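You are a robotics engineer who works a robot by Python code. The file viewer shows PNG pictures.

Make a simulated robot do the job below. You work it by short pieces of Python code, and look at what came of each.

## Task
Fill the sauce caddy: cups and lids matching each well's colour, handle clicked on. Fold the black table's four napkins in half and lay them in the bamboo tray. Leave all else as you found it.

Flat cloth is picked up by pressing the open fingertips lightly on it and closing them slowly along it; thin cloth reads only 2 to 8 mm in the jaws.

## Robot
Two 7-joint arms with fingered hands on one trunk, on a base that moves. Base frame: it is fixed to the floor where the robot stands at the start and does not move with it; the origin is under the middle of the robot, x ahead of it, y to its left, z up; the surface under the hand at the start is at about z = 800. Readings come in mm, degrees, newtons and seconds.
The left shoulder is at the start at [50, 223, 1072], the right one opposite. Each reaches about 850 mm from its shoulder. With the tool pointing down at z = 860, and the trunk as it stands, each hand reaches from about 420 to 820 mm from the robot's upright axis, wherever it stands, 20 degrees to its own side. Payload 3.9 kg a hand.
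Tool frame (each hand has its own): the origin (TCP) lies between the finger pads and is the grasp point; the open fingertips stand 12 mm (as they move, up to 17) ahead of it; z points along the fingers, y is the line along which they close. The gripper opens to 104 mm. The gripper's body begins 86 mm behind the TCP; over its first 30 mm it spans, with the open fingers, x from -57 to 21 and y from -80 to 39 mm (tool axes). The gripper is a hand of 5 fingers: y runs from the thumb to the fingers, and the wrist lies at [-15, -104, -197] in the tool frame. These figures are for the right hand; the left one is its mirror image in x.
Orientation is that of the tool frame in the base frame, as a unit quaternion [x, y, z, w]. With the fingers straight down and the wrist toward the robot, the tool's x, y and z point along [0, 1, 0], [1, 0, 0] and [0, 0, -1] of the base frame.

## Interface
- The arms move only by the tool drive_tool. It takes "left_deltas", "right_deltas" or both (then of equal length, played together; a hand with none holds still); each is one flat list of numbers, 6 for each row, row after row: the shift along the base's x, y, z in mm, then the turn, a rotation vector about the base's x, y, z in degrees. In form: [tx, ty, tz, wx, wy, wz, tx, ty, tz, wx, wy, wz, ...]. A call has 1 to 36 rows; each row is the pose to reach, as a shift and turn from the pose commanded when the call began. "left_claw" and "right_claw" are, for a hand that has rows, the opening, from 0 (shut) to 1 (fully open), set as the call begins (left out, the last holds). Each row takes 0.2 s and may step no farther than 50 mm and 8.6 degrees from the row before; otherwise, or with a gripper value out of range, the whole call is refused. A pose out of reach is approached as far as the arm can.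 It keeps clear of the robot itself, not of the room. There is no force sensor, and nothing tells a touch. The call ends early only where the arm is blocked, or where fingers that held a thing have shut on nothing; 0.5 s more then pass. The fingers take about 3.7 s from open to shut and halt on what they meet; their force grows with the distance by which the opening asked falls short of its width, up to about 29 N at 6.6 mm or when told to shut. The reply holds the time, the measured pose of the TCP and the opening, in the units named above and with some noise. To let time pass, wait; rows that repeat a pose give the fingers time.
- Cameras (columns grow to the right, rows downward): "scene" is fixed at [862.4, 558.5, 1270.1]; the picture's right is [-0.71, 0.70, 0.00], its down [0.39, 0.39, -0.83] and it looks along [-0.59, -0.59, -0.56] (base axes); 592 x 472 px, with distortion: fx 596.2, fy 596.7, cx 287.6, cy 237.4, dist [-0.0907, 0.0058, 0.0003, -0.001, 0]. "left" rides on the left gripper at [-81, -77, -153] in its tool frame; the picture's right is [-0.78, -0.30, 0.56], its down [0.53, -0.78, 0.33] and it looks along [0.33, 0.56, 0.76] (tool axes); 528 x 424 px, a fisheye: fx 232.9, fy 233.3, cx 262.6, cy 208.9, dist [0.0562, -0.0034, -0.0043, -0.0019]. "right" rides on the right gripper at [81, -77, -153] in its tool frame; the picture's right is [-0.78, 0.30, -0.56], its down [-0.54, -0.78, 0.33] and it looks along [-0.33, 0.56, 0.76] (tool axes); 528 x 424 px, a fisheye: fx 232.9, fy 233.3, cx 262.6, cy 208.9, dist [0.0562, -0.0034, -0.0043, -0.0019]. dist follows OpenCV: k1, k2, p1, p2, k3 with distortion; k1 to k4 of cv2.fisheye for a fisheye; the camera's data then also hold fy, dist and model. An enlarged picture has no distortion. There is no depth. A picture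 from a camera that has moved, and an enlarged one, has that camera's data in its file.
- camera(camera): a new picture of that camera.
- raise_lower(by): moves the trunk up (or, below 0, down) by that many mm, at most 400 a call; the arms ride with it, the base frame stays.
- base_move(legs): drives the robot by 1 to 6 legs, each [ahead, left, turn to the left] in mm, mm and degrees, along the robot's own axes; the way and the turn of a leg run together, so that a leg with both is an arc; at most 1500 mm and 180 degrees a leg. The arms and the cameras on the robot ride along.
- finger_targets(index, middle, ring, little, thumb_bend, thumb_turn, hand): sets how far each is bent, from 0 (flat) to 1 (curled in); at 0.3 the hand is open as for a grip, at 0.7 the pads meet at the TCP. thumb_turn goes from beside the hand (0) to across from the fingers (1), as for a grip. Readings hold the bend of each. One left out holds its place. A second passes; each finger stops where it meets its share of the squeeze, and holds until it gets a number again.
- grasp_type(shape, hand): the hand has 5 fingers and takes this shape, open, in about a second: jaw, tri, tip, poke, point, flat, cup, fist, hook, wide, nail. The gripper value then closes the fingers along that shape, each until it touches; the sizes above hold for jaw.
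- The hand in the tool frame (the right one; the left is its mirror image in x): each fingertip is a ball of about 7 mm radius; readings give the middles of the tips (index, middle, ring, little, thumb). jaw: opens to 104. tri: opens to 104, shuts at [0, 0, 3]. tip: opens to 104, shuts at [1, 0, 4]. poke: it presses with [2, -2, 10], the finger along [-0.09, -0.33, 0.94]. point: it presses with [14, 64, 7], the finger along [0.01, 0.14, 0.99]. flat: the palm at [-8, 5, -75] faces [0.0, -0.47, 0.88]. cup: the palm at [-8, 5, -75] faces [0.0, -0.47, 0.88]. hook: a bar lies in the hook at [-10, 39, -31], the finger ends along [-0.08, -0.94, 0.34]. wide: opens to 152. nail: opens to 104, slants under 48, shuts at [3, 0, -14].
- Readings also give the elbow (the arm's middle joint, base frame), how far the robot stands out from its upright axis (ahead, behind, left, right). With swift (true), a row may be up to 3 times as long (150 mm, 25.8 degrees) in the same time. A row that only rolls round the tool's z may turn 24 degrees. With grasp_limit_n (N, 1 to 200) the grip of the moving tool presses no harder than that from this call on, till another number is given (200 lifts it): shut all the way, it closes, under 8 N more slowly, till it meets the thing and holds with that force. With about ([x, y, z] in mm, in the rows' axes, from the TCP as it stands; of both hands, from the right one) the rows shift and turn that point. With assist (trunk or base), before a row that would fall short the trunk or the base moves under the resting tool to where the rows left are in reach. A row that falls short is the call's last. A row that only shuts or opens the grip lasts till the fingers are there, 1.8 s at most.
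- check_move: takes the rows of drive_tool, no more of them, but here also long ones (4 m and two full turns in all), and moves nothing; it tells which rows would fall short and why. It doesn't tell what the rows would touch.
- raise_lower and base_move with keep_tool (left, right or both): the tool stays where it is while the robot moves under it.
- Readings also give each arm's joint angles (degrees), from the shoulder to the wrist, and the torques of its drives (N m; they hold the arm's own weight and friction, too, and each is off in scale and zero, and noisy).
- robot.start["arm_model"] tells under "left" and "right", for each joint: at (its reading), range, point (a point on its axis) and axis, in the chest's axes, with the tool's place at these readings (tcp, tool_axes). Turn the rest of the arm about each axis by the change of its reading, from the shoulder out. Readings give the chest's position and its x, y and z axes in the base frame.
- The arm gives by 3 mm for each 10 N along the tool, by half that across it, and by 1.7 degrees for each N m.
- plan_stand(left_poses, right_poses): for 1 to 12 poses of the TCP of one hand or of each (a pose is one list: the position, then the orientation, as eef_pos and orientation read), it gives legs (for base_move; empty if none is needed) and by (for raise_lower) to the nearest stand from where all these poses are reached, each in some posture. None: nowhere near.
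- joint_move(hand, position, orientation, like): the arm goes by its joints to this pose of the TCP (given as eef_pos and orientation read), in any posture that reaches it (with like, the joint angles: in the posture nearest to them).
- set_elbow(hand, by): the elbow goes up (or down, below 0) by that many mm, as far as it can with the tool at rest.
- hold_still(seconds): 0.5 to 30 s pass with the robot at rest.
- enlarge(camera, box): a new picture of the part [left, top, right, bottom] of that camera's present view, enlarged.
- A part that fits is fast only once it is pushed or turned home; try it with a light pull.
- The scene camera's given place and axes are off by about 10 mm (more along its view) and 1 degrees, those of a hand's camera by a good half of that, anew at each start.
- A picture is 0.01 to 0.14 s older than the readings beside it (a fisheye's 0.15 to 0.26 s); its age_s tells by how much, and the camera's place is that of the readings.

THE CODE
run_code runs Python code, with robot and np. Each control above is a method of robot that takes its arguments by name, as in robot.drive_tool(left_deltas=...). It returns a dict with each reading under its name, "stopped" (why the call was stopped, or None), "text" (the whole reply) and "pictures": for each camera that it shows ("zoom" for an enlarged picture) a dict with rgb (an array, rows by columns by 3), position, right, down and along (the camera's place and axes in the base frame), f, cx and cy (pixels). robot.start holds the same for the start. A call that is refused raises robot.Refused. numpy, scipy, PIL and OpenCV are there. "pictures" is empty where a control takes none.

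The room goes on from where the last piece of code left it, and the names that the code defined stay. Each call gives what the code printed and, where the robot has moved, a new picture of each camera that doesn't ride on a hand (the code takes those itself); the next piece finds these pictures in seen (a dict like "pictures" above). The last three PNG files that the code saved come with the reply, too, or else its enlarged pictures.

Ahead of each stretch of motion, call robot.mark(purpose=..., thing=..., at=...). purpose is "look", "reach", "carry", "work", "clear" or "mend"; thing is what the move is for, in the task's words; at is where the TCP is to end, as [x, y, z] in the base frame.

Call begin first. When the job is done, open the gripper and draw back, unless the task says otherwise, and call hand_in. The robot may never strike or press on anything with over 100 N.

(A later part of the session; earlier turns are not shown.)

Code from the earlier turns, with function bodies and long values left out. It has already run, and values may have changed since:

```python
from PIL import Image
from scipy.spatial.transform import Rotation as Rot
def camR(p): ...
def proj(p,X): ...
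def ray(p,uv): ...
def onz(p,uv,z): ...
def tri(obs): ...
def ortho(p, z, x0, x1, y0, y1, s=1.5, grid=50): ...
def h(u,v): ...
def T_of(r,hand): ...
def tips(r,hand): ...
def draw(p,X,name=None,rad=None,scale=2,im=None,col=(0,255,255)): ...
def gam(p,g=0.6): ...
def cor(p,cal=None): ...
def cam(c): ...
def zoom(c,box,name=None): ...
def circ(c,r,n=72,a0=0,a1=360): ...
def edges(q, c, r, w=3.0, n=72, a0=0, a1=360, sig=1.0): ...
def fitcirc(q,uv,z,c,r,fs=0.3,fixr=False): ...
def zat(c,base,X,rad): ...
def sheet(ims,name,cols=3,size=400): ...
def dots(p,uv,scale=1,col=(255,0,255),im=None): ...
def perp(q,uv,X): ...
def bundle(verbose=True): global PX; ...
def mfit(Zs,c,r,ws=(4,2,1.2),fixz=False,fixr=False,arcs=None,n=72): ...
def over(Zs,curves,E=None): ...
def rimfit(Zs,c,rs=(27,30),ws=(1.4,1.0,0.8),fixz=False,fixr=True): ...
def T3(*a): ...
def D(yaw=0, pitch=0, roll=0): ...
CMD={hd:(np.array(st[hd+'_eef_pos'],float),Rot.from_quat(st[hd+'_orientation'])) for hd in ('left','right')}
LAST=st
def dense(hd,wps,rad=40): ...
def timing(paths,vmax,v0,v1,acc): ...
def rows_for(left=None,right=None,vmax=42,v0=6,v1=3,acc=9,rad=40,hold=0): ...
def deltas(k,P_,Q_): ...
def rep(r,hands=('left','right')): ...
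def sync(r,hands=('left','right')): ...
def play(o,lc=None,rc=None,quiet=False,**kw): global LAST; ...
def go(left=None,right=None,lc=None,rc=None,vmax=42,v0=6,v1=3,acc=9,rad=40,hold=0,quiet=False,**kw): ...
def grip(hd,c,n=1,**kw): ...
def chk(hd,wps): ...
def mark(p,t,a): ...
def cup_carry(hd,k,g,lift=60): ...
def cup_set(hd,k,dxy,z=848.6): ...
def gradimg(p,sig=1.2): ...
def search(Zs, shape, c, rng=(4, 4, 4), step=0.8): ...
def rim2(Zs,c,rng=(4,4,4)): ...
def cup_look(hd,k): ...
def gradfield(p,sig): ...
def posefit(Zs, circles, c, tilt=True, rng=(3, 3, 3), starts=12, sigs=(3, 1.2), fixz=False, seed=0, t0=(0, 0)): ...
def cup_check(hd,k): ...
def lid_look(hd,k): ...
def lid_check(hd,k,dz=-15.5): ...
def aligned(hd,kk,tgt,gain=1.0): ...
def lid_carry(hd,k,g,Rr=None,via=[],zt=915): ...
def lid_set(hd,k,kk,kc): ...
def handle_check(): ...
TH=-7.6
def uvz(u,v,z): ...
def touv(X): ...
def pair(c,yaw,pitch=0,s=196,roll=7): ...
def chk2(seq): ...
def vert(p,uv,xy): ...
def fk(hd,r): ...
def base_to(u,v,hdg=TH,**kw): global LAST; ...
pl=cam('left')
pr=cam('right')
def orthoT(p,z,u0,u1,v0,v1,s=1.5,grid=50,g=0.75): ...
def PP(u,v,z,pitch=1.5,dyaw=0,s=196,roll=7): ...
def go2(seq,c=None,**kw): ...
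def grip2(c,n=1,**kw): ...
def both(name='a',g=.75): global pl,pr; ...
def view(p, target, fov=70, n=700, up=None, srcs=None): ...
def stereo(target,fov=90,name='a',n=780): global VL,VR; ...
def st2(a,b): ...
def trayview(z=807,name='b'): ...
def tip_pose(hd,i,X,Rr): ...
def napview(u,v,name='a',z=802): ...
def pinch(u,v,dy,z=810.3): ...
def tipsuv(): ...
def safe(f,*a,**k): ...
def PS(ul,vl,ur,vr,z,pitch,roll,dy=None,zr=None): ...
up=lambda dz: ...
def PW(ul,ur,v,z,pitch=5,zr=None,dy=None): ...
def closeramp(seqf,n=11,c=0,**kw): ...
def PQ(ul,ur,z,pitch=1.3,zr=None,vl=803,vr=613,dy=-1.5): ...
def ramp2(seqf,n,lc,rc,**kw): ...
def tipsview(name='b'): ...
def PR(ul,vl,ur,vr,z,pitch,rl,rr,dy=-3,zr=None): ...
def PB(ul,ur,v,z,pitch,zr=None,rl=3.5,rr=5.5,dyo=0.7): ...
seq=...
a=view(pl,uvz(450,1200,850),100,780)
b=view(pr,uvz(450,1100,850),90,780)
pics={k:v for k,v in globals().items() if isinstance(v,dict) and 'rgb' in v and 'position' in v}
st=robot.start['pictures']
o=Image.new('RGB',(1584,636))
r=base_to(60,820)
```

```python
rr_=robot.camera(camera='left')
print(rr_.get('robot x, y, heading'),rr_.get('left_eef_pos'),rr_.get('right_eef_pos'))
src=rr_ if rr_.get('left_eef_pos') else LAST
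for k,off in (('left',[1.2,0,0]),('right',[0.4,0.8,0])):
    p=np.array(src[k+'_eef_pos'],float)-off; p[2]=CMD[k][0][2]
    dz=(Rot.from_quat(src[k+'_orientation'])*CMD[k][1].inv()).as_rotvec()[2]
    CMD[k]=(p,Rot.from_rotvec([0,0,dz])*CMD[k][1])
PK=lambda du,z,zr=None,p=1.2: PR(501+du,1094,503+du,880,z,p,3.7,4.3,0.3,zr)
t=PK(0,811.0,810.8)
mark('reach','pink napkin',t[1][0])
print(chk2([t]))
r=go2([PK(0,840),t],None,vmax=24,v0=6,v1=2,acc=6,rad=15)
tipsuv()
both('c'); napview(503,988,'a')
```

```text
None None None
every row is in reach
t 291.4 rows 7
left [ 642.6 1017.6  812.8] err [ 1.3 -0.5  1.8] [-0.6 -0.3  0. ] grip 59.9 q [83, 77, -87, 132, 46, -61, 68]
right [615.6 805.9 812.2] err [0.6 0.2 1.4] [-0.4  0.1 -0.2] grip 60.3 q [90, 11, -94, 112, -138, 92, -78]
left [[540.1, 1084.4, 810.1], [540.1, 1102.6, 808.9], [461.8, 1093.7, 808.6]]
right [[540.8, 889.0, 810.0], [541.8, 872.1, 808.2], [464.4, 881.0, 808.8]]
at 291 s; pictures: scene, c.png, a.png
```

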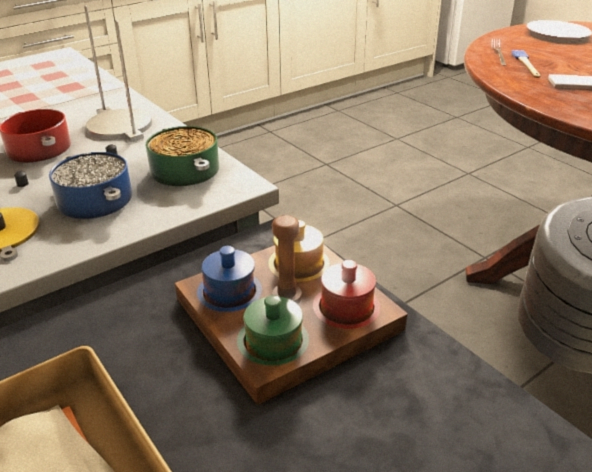

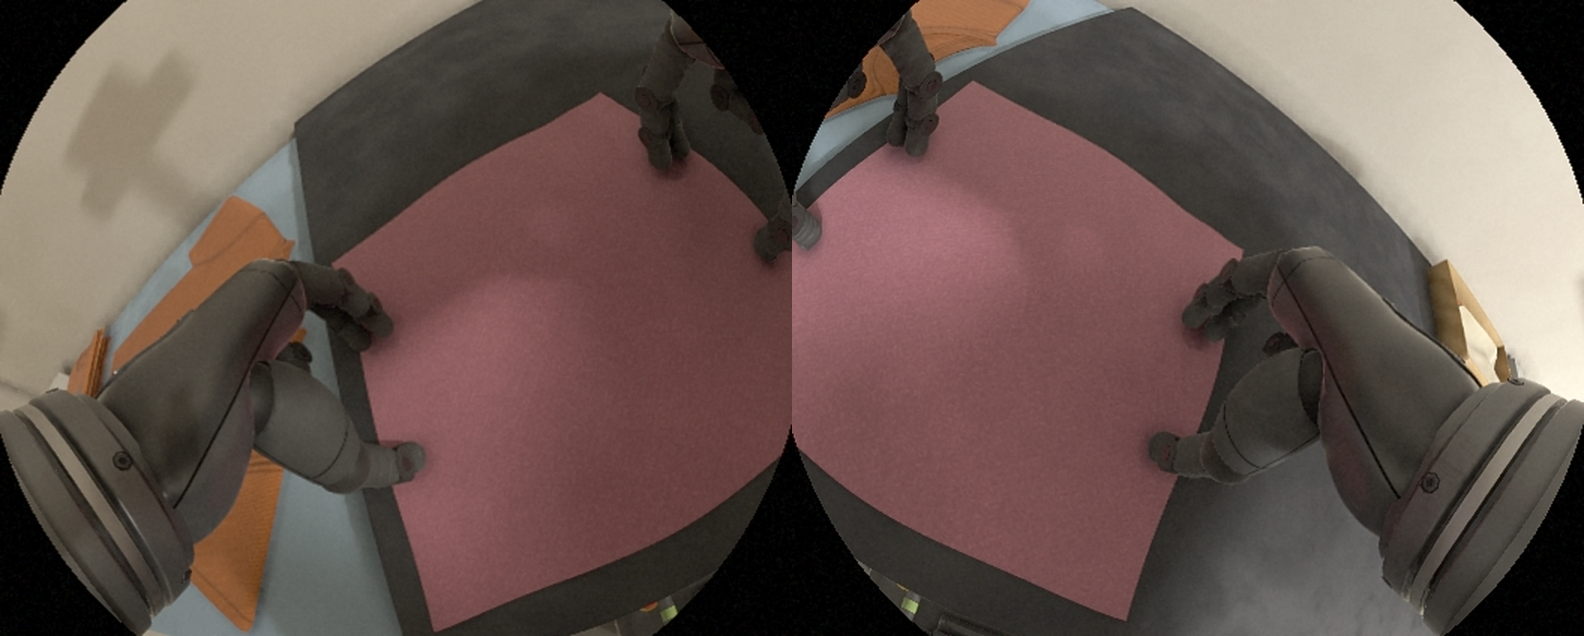

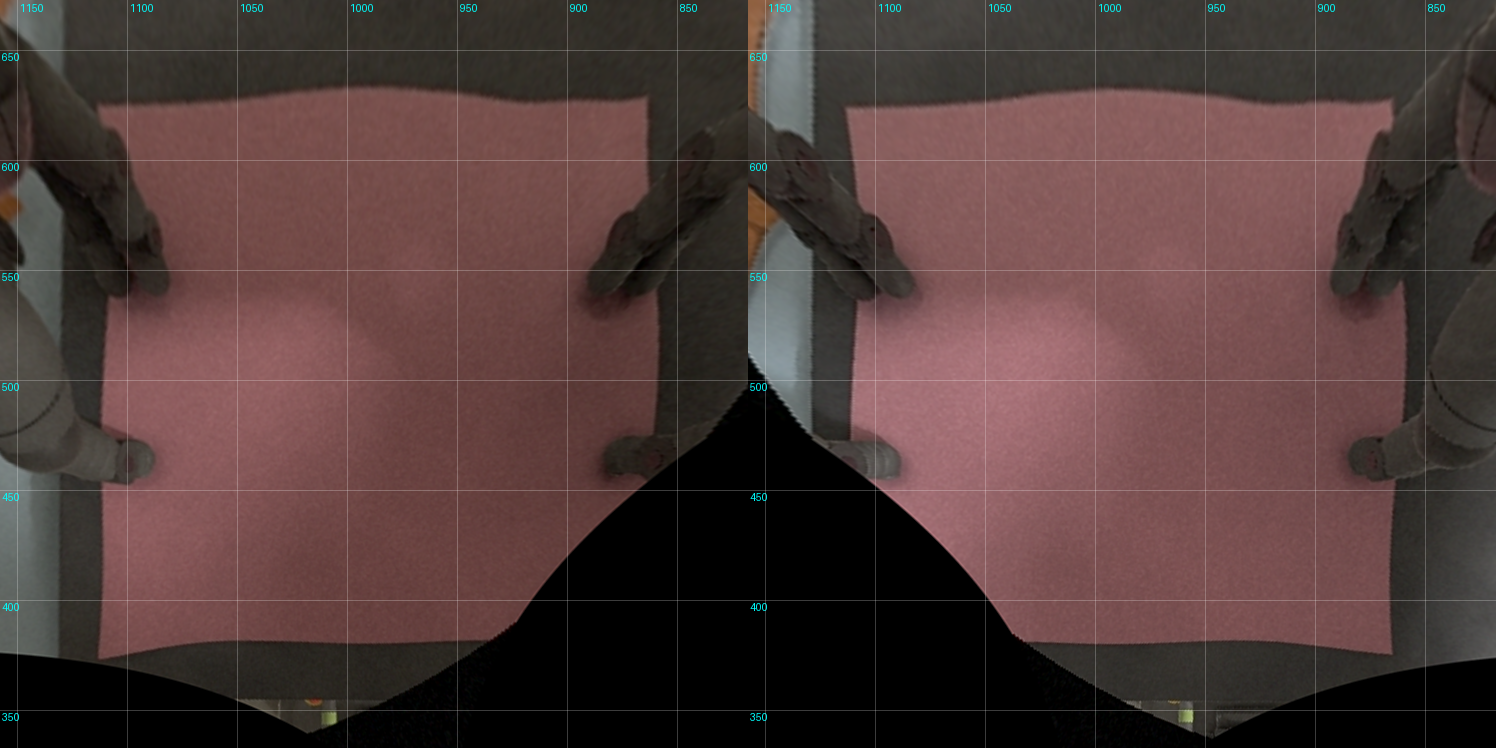

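```python
mark('work','pink napkin',PK(4,809.8)[1][0])
r=safe(ramp2,lambda t:PK(4*min(1,t*1.2),811.0-1.2*t,810.8-1.2*t),12,0,0,grasp_limit_n=25)
tipsuv(); print(LAST['left_fingertips'],LAST['right_fingertips'])
both('c'); napview(503,988,'a'); tipsview('b')
```

```text
t 296.8 rows 12
left [ 645.1 1016.2  812.5] err [-0.2 -1.4  2.7] [-0.3 -0.5  0. ] grip 0.0 q [83, 77, -87, 131, 46, -61, 68]
right [617.3 805.6 811.8] err [-1.6  0.4  2.2] [-0.1  0.1 -0. ] grip 0.0 q [90, 11, -94, 112, -138, 91, -78]
left [[503.7, 1083.5, 811.9], [501.3, 1101.3, 809.3], [488.9, 1090.1, 810.9]]
right [[504.6, 889.0, 809.4], [514.4, 872.0, 809.5], [503.2, 876.3, 811.1]]
[[-9.0, -1.4, 1.2], [8.9, -3.8, 2.5], [25.3, -4.3, -65.1], [36.8, -5.2, -69.4], [-2.3, -16.2, 1.3]] [[8.6, -0.7, 3.0], [-8.4, 9.0, 1.9], [-25.3, -3.8, -64.5], [-37.4, -4.9, -70.2], [-3.9, -2.2, 0.4]]
at 297 s; pictures: scene, c.png, a.png, b.png
```

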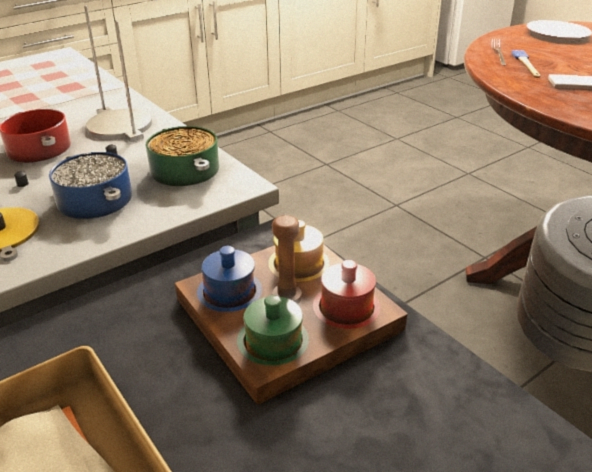

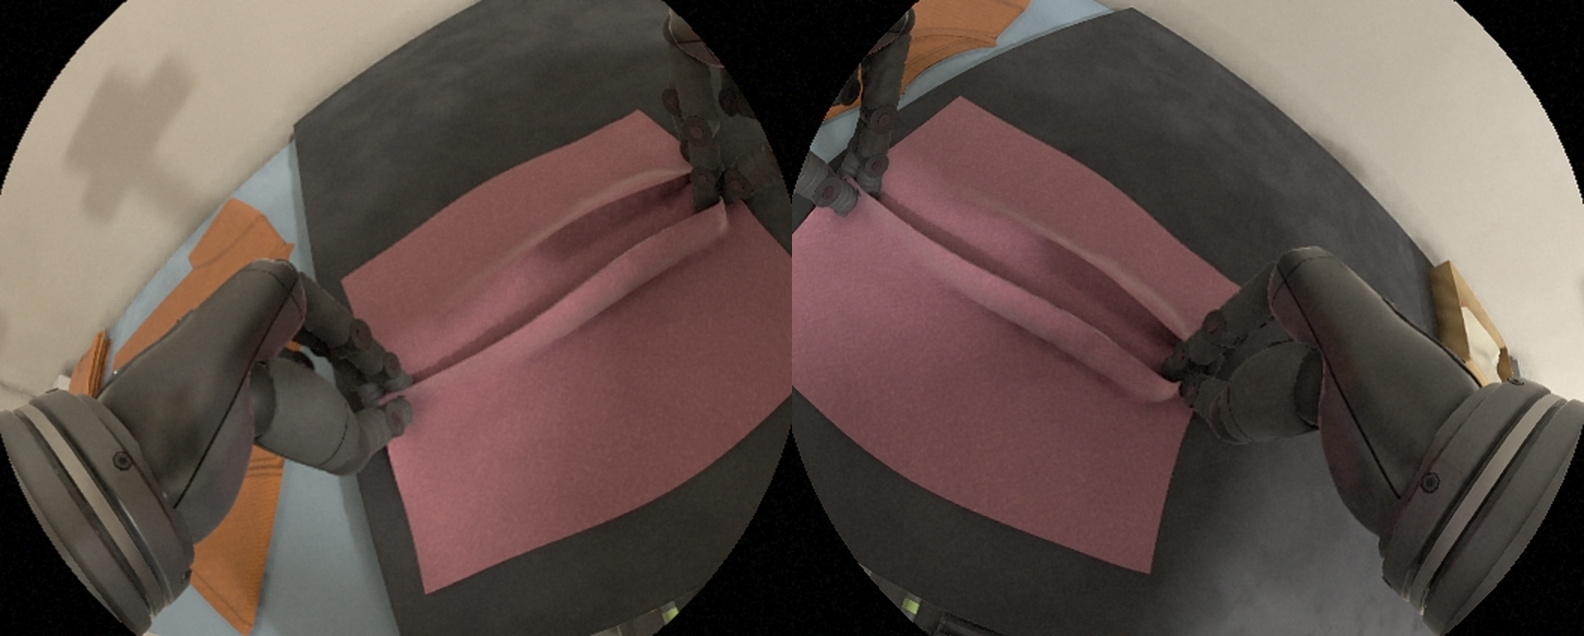

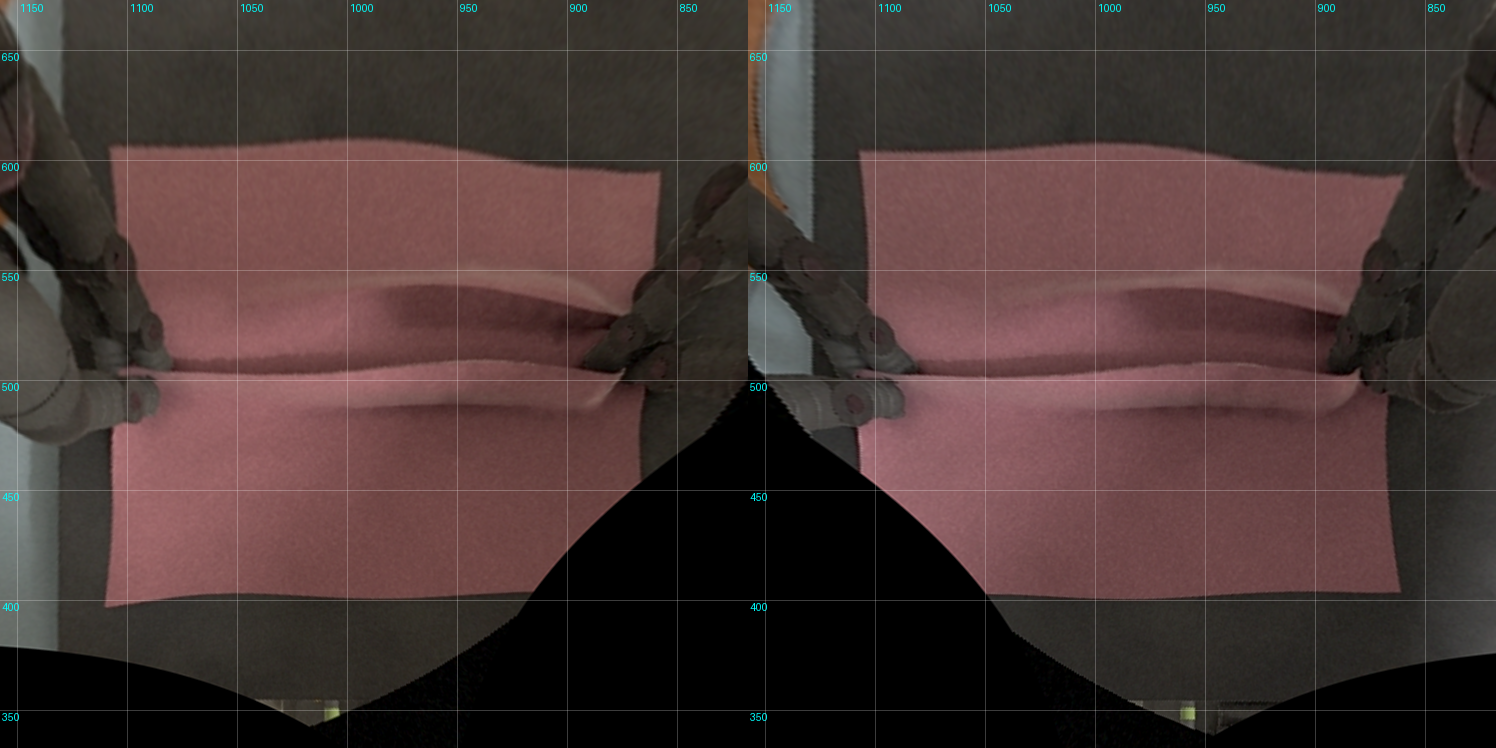

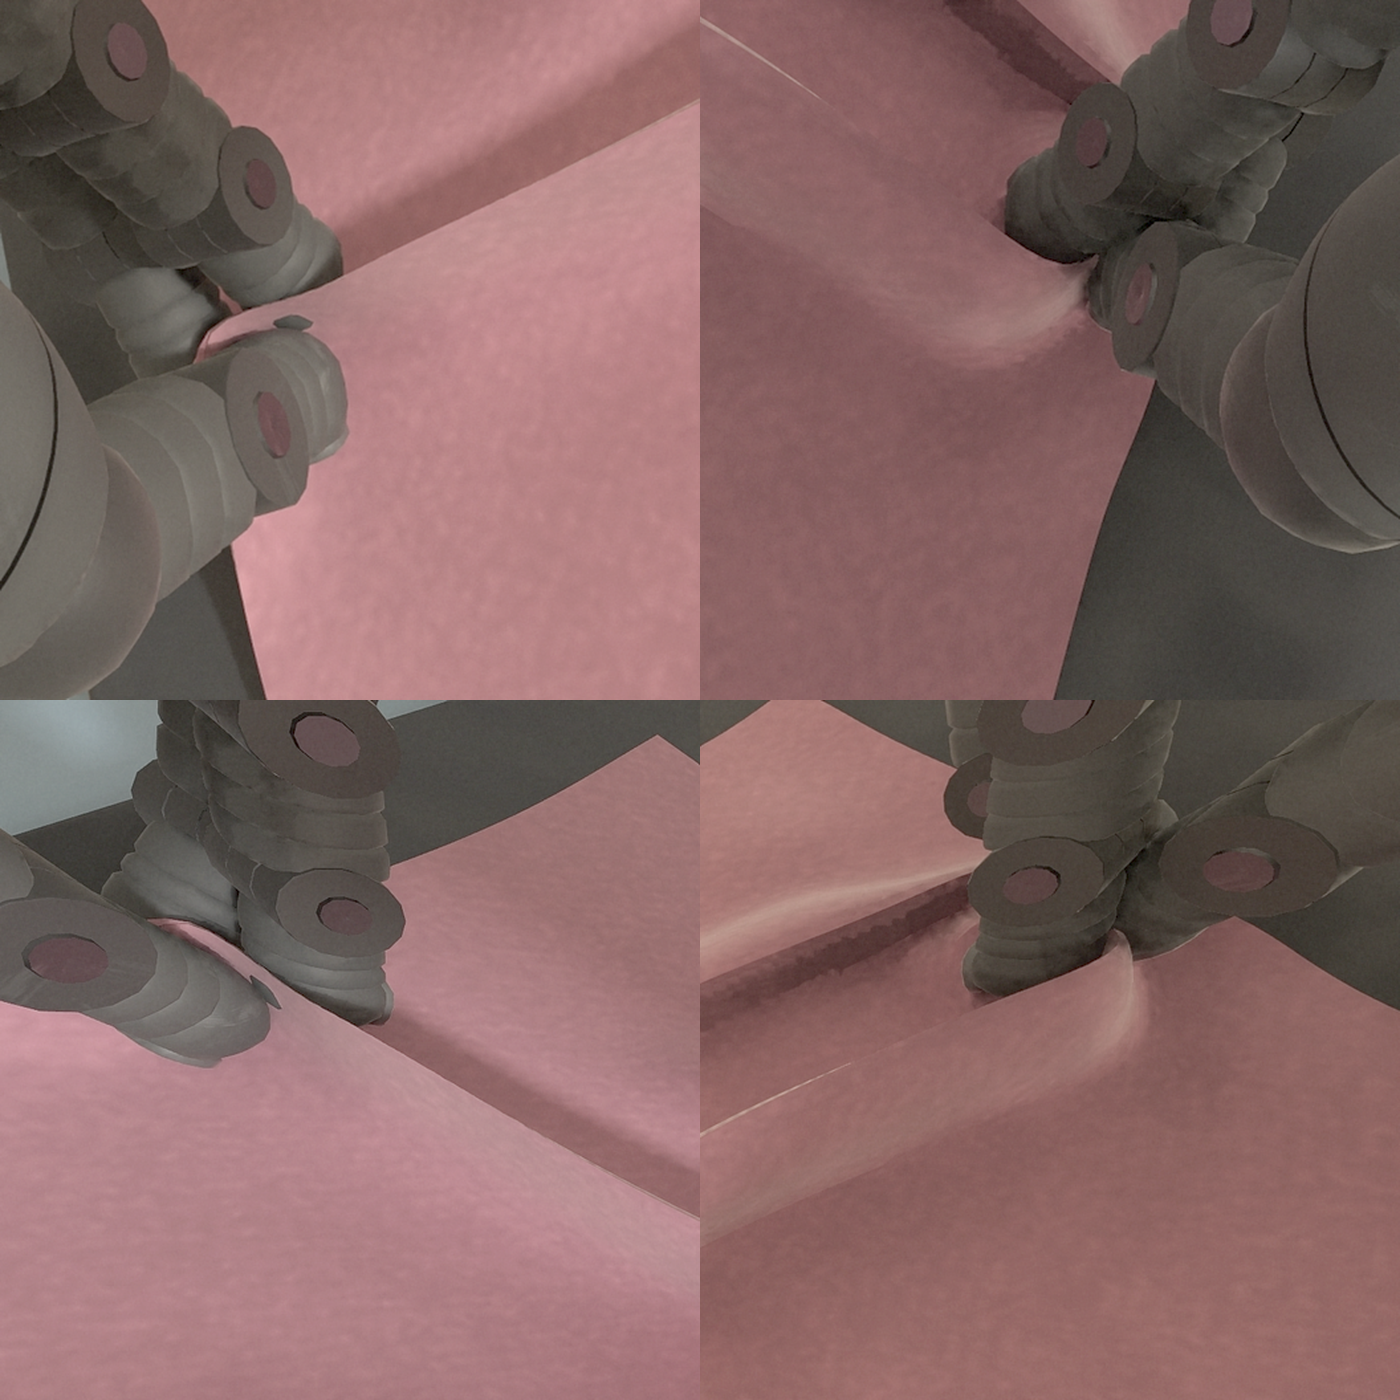

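```python
mark('carry','pink napkin',PK(4,960)[1][0])
r=safe(go2,[PR(505,1093.5,507,880.5,855,1.5,3.7,4.3,0.3)],None,vmax=12,v0=3,v1=5,acc=3)
print(LAST['left_fingertips'],LAST['right_fingertips'])
both('c'); napview(503,988,'a'); tipsview('b')
```

```text
t 298.4 rows 6
left [ 646.6 1016.7  856.1] err [ 1.4 -0.4  1.1] [-0.3 -0.2  0. ] grip 0.0 q [87, 77, -82, 132, 54, -66, 64]
right [619.3 805.7 855.8] err [ 0.3 -0.   0.8] [-0.   0.4 -0. ] grip 0.0 q [94, 12, -89, 113, -132, 94, -80]
[[-9.0, -1.4, 1.2], [8.9, -3.8, 2.5], [25.3, -4.3, -65.1], [36.8, -5.2, -69.4], [-2.3, -14.4, 0.6]] [[8.6, -0.7, 3.0], [-8.1, 9.0, 3.0], [-25.3, -3.8, -64.5], [-37.4, -4.9, -70.2], [-3.9, -2.2, 0.4]]
at 299 s; pictures: scene, c.png, a.png, b.png
```

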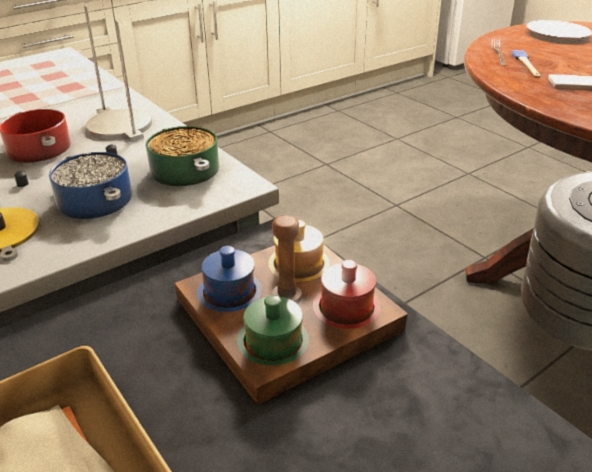

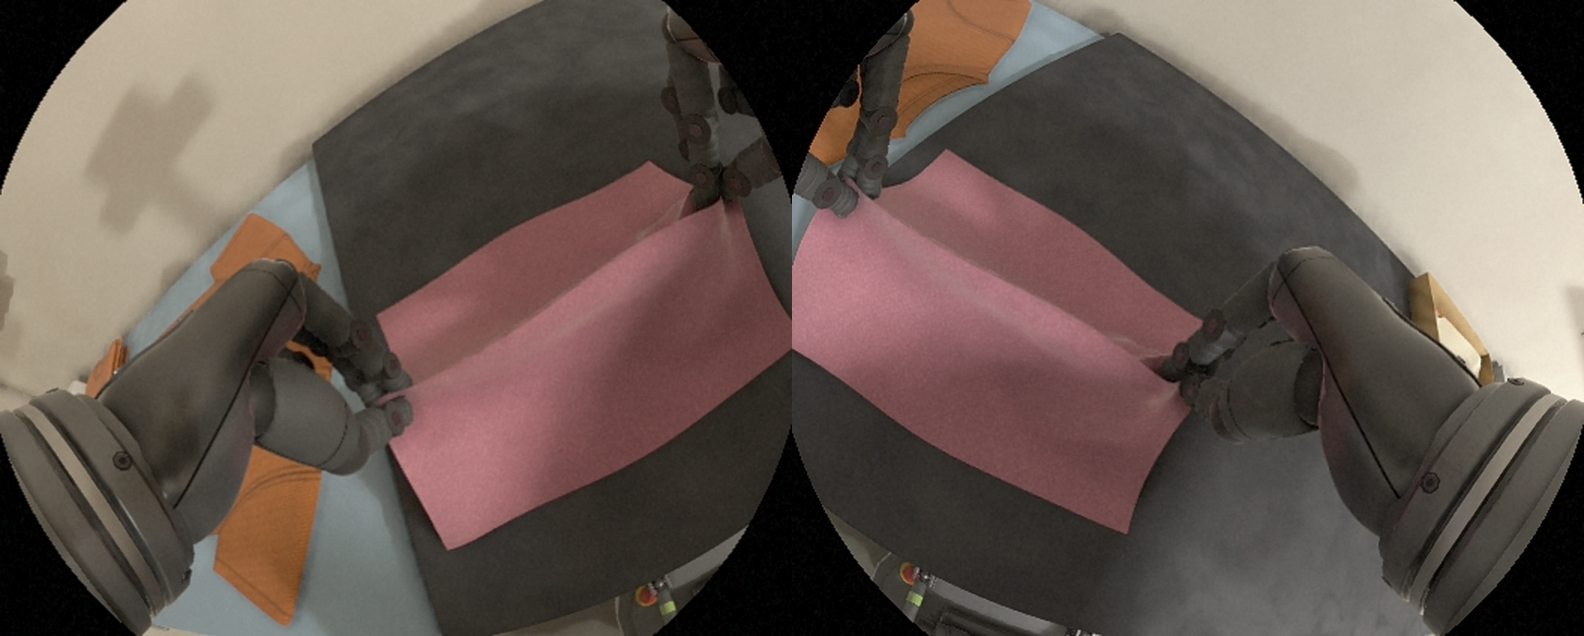

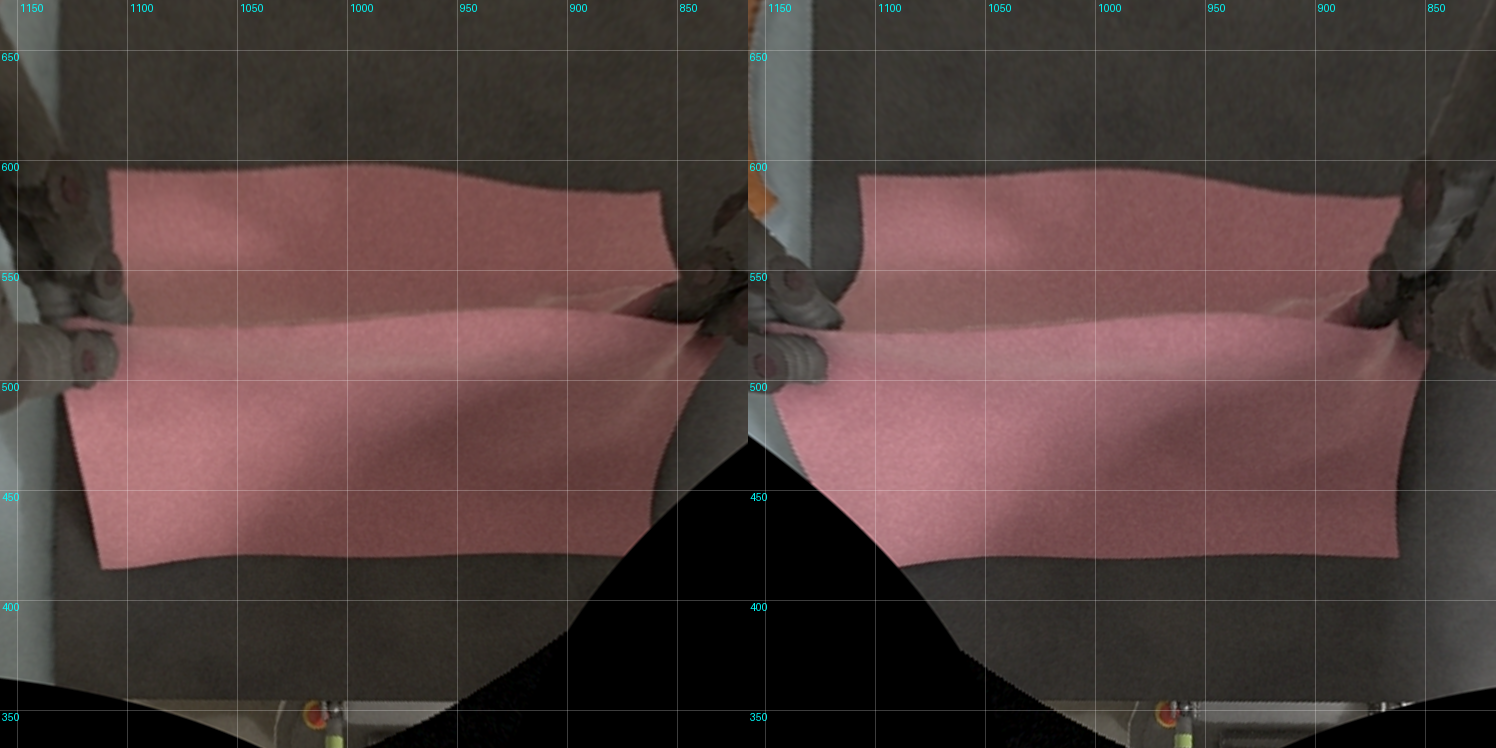

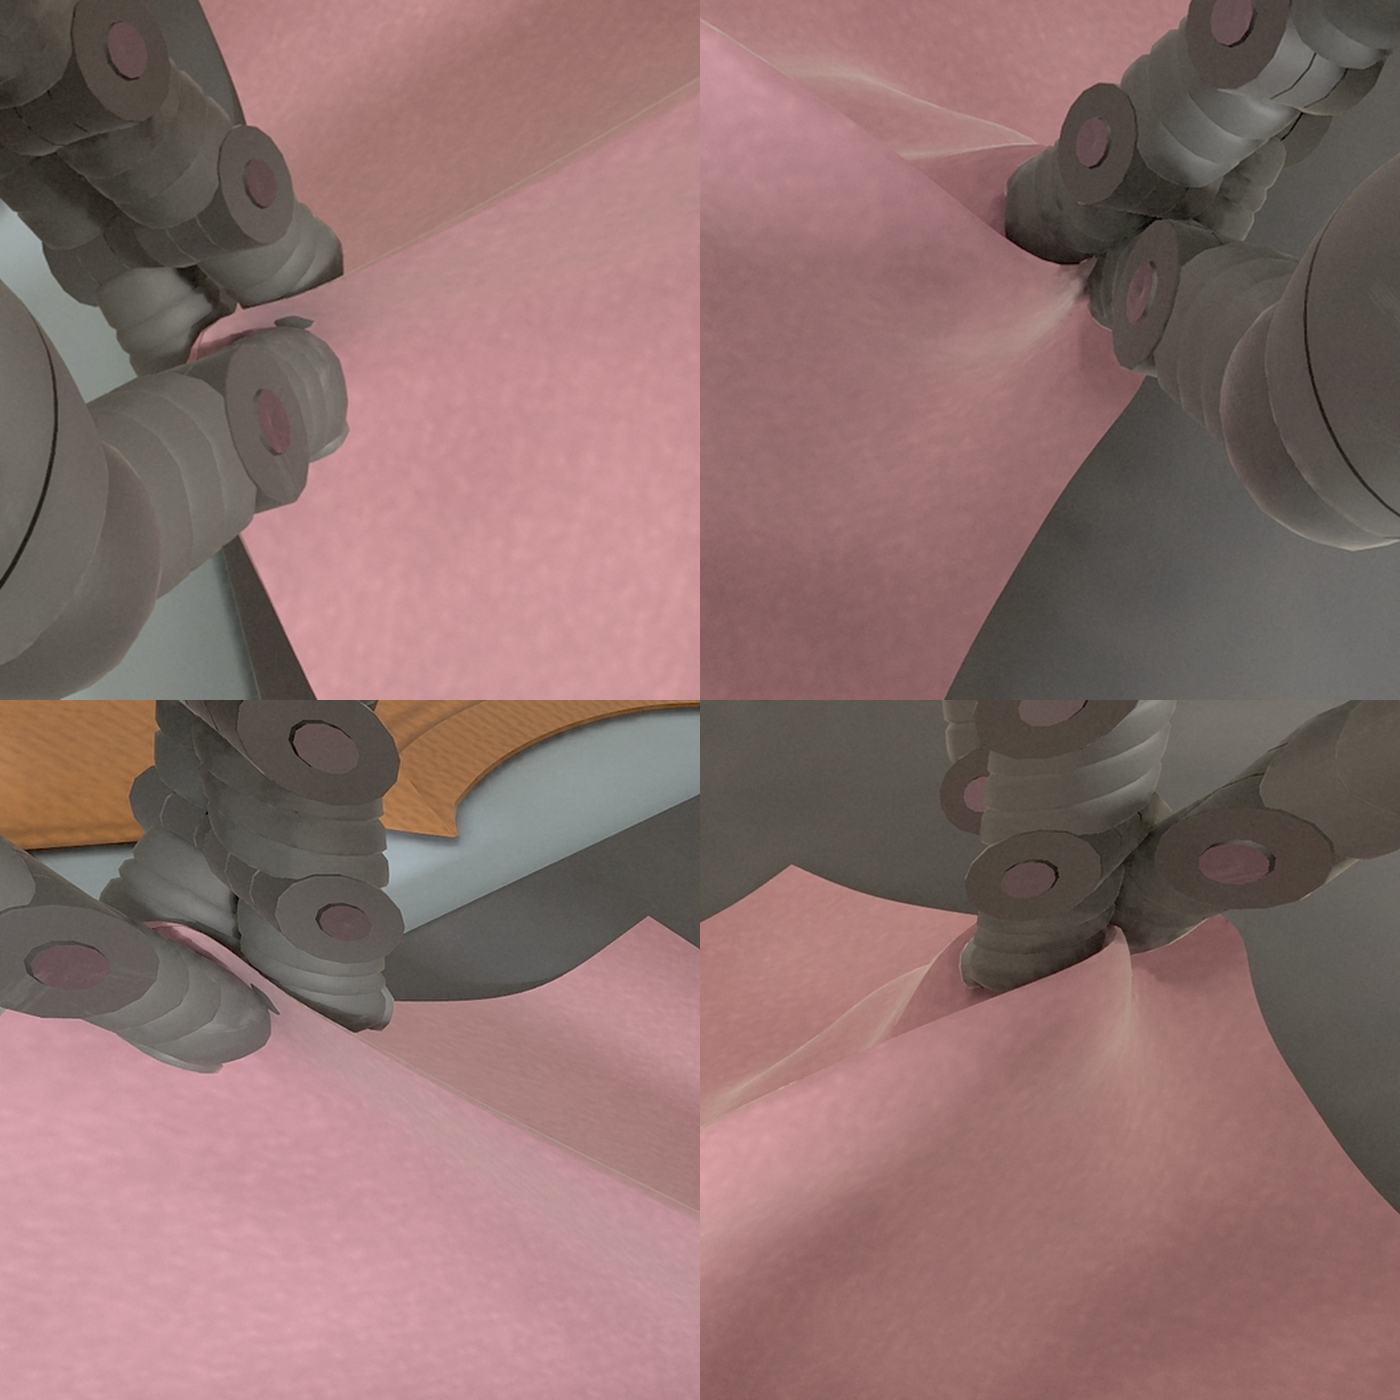

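```python
S2=213.
PN=lambda ul,ur,v,z,p,zr=None: PB(ul,ur,v,z,p,zr,rl=3.7,rr=4.5,dyo=-0.2)
mark('carry','pink napkin',PN(738,738,347,1005,7)[1][0])
r=safe(go2,[PN(508,510,987,972,3)],None,vmax=26,v0=5,v1=4,acc=5)
both('c'); stereo(uvz(505,987,905),95,'b')
VL0,VR0=VL,VR
r=base_to(131,532)
print([touv(CMD[k][0]).round(1) for k in CMD])
both('c')
```

```text
t 300.7 rows 9
left [ 649.5 1016.3  972.4] err [ 1.3 -0.4  0.4] [-0.2  0.  -0.1] grip 0.0 q [102, 75, -73, 130, 73, -80, 58]
right [622.6 805.7 972.9] err [0.6 0.4 0.9] [-0.2  0.1 -0. ] grip 0.0 q [108, 11, -81, 111, -118, 98, -84]
leg [  74.  -283.3    0.8] now [204.3, 522.1, -7.7] [133.5 544.5] t 304.3
left [683.1 733.8 973. ] err [ -0.3 -10.1   1. ] [-0.3 -0.4 -0.2] grip 0.0 q [102, 75, -73, 130, 72, -80, 58]
right [657.6 523.  972.4] err [-2.2 -9.2  0.4] [-0.3  0.  -0.2] grip 0.0 q [108, 11, -81, 111, -118, 98, -84]
[array([579. , 827.7]), array([583.6, 614.8])]
at 305 s; pictures: scene, b.png, c.png
```

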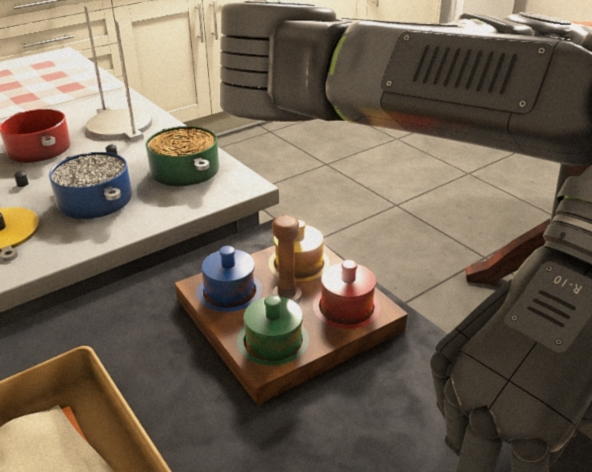

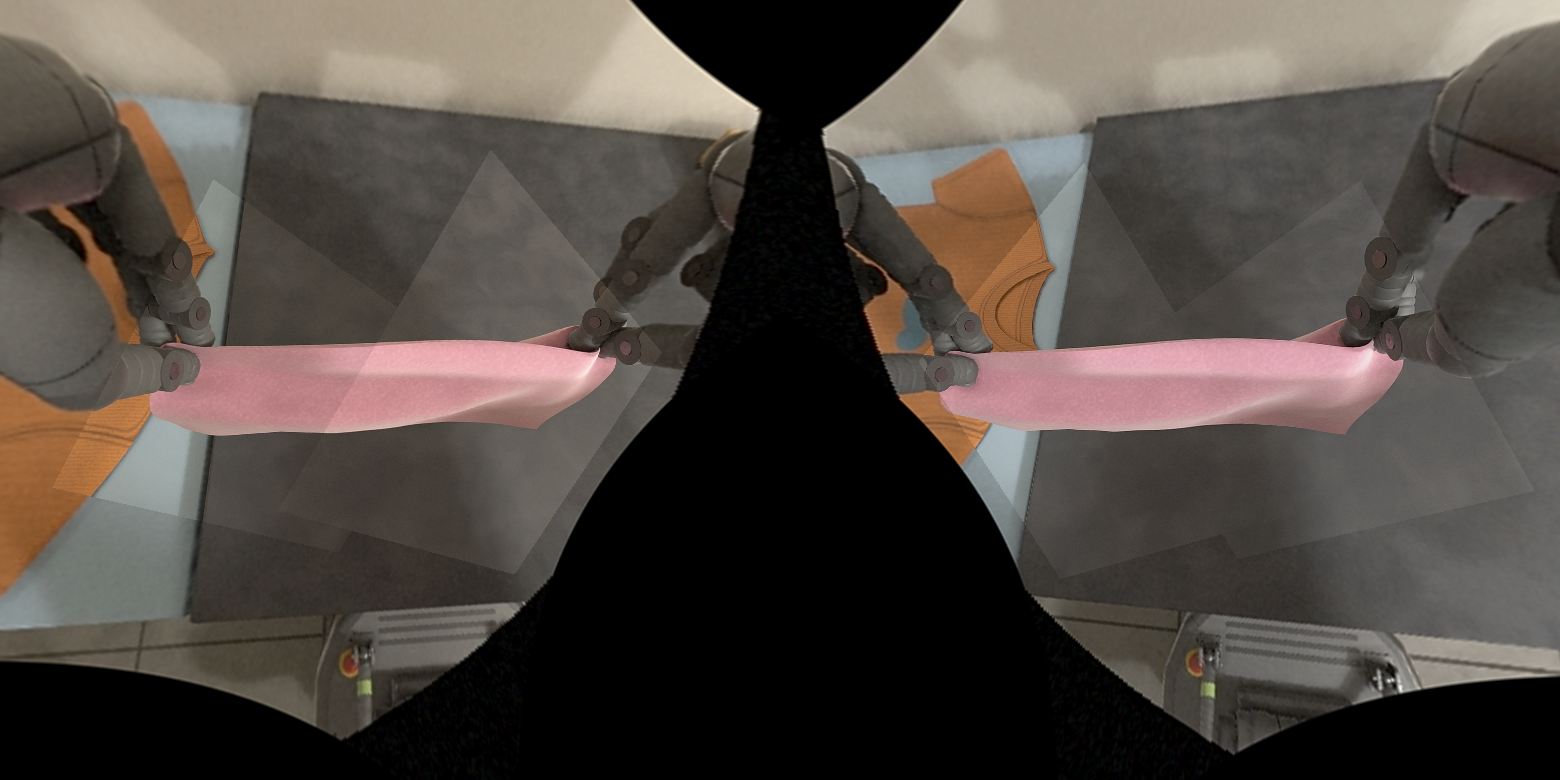

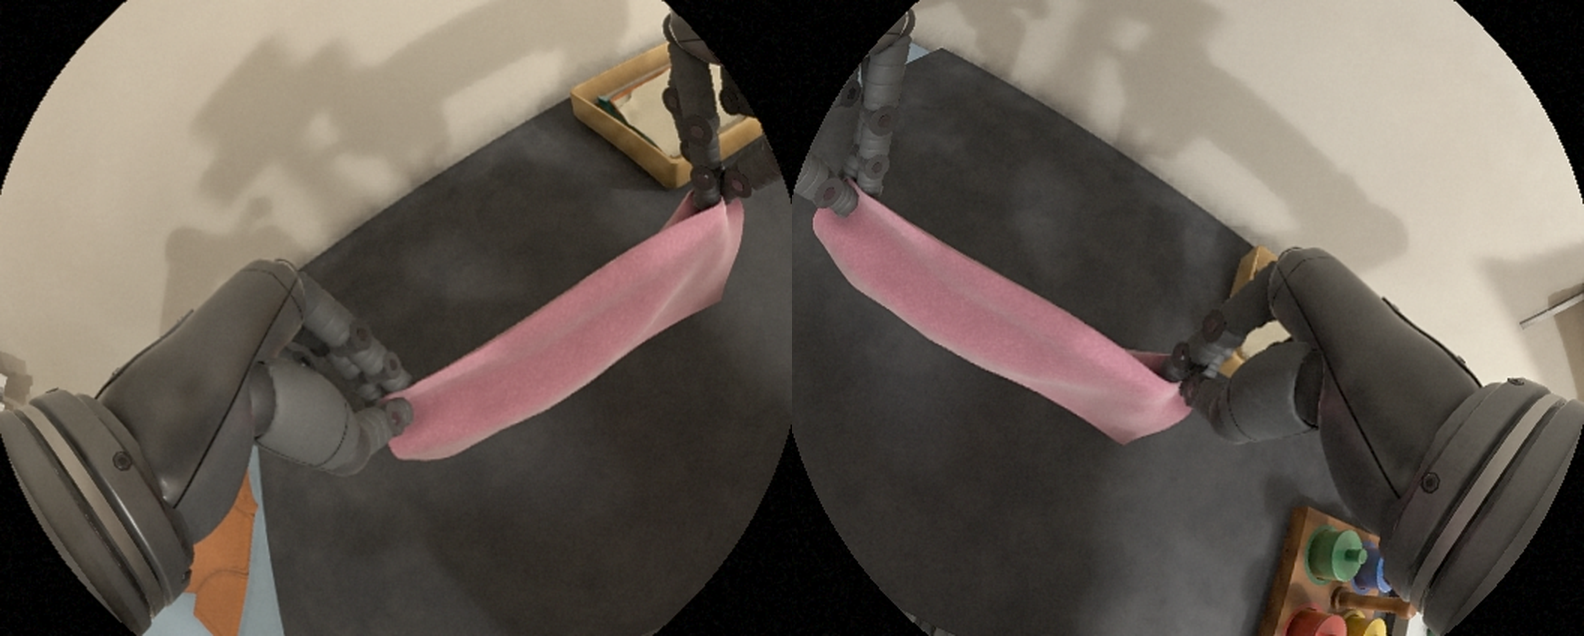

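```python
VL,VR=VL0,VR0
print('near-right',st2((537,428),(1346,434)))
def resync():
    for k,off in (('left',[1.2,0,0]),('right',[0.5,0.5,0])):
        p=np.array(LAST[k+'_eef_pos'],float)-off; p[2]=CMD[k][0][2]
        dz=(Rot.from_quat(LAST[k+'_orientation'])*CMD[k][1].inv()).as_rotvec()[2]
        CMD[k]=(p,Rot.from_rotvec([0,0,dz])*CMD[k][1])
resync()
seq=[PN(690,690,620,1005,5),PN(736,736,348,1000,7)]
print(chk2(seq))
r=safe(go2,seq,None,vmax=34,v0=5,v1=3,acc=5,rad=90)
both('c'); stereo(uvz(742,347,930),95,'a')
zs=zoom('scene',[0,230,200,472]); Image.fromarray(gam(zs,.8)['rgb']).resize((1184,952),Image.LANCZOS).save('b.png')
```

```text
near-right (array([485., 868., 870.]), [0.3, 0.3])
every row is in reach
t 309.5 rows 18
left [ 790.7  352.6 1000.7] err [ 1.1 -0.6  0.7] [-0.1 -0.4  0.1] grip 0.0 q [106, 4, -80, 77, 54, -85, 73]
right [ 761.5  142.1 1000. ] err [0.  0.1 0. ] [-0.2 -0.1 -0.2] grip 0.0 q [103, 58, -75, 97, -110, 71, -139]
at 310 s; pictures: scene, c.png, a.png, b.png
```

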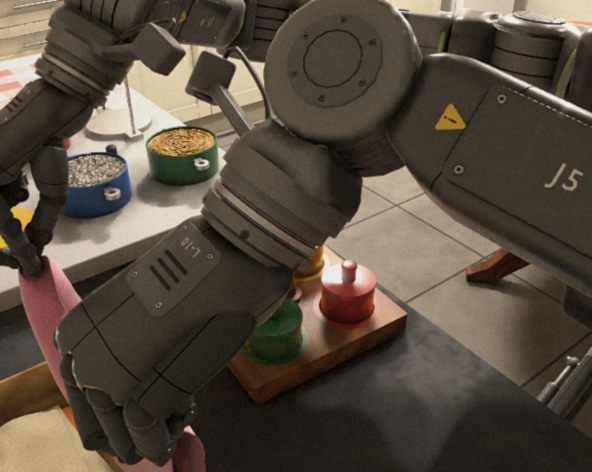

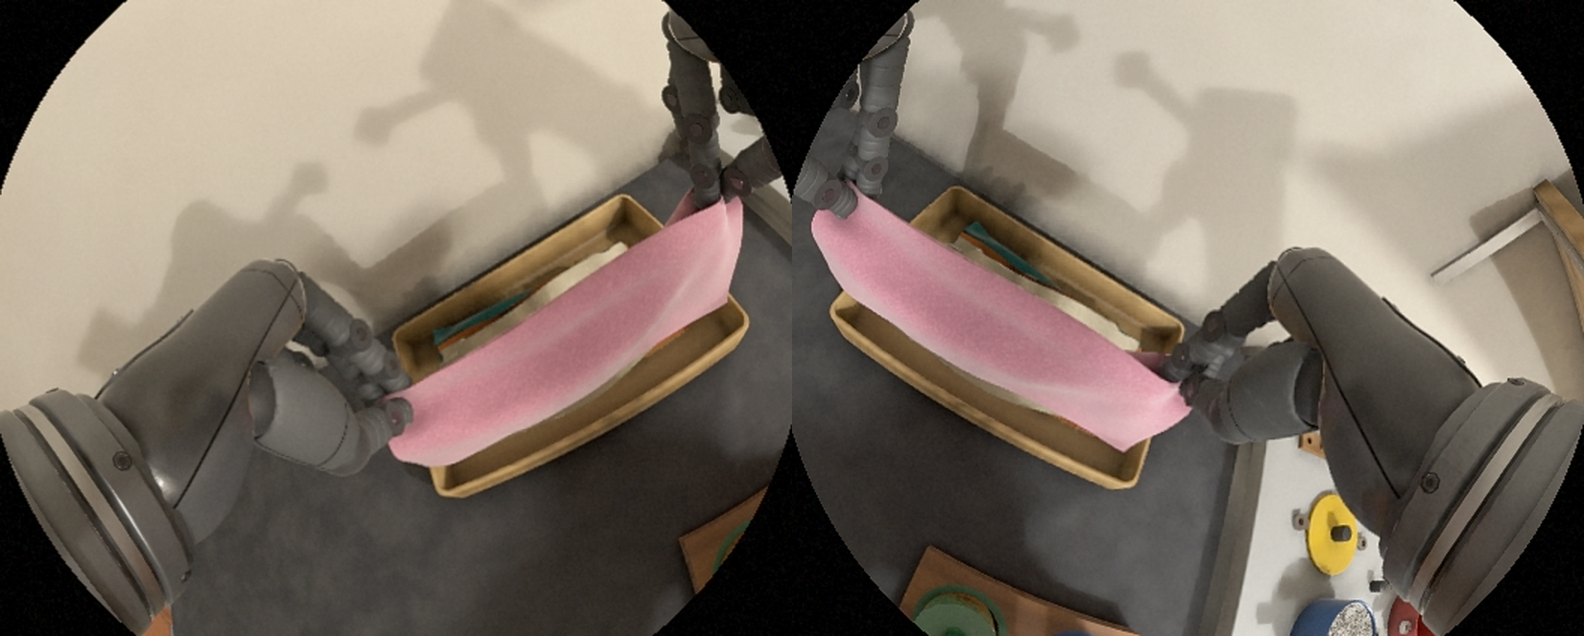

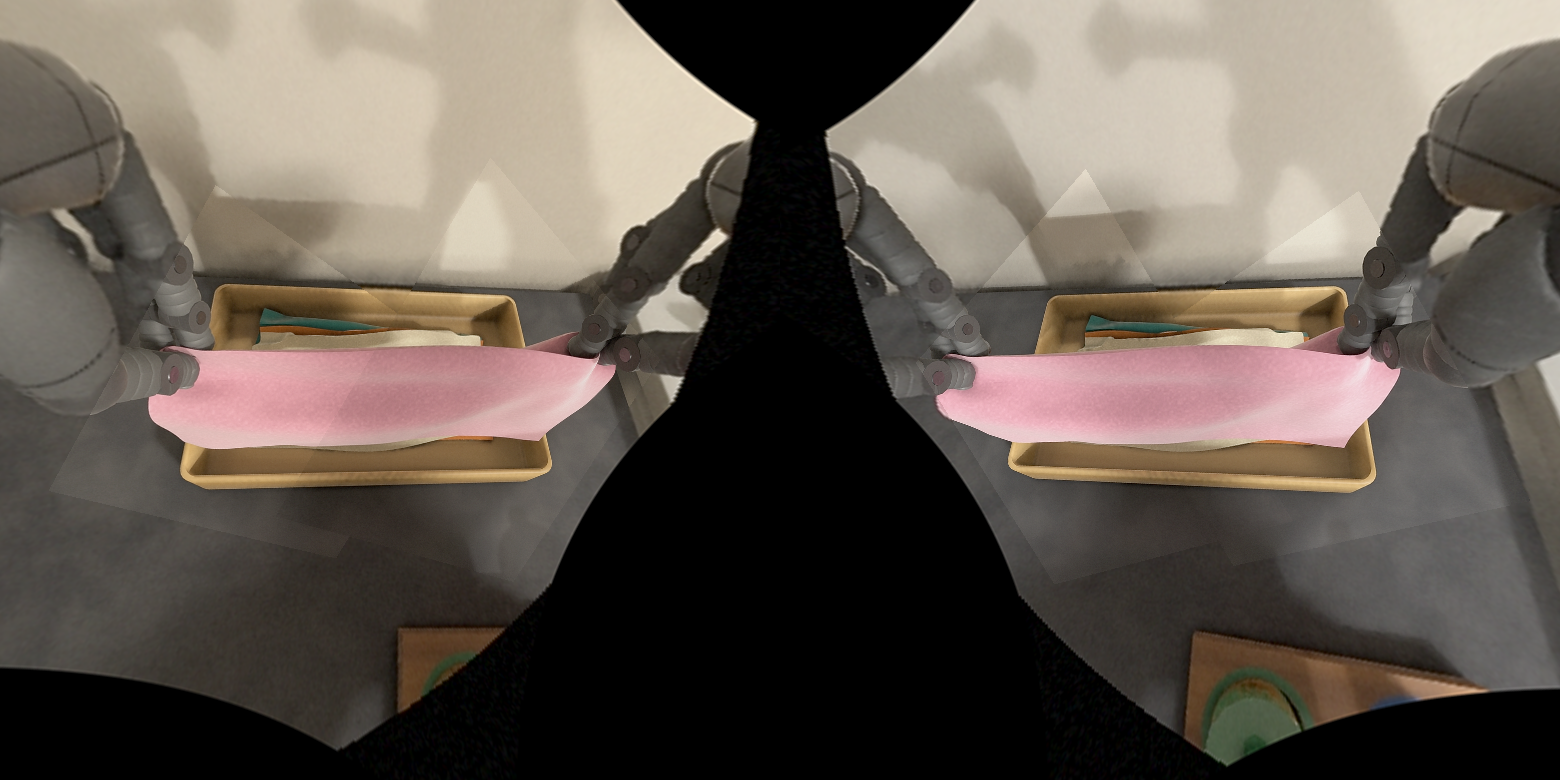

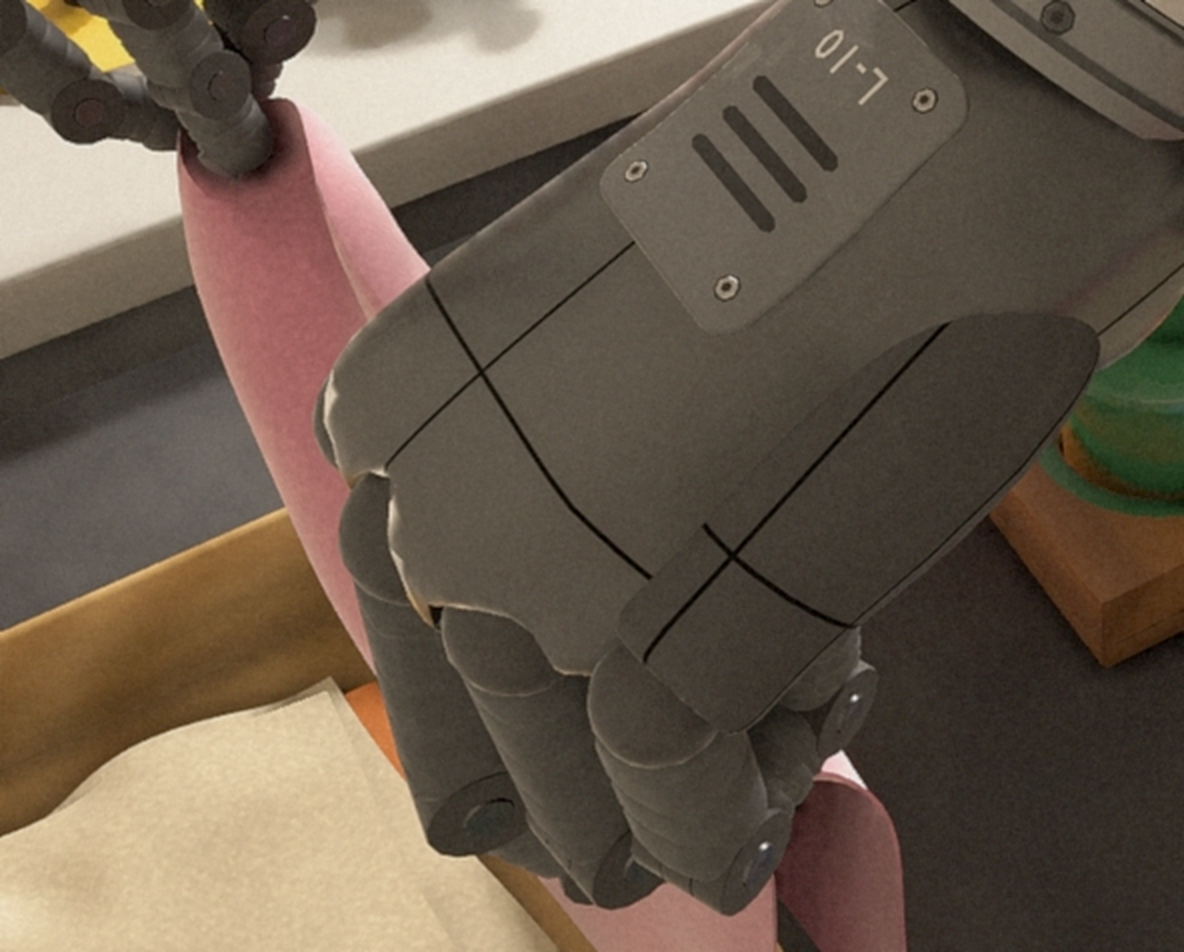

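```python
print('near-right',st2((540,441),(1344,447)),'left bulge',st2((150,408),(938,404)),'left low',st2((205,447),(1040,440)))
za=zoom('left',[245,250,345,330]); zb=zoom('right',[180,240,280,320])
o=Image.new('RGB',(1500,750))
for i,z in enumerate((za,zb)): o.paste(Image.fromarray(gam(z,.9)['rgb']).resize((750,750),Image.LANCZOS),(750*i,0))
o.save('b.png')
```

```text
near-right (array([713., 230., 901.]), [0.2, 0.2]) left bulge (array([707., 465., 988.]), [0.2, 0.2]) left low (array([749., 520., 773.]), [0.5, 0.5])
at 310 s; pictures: b.png
```

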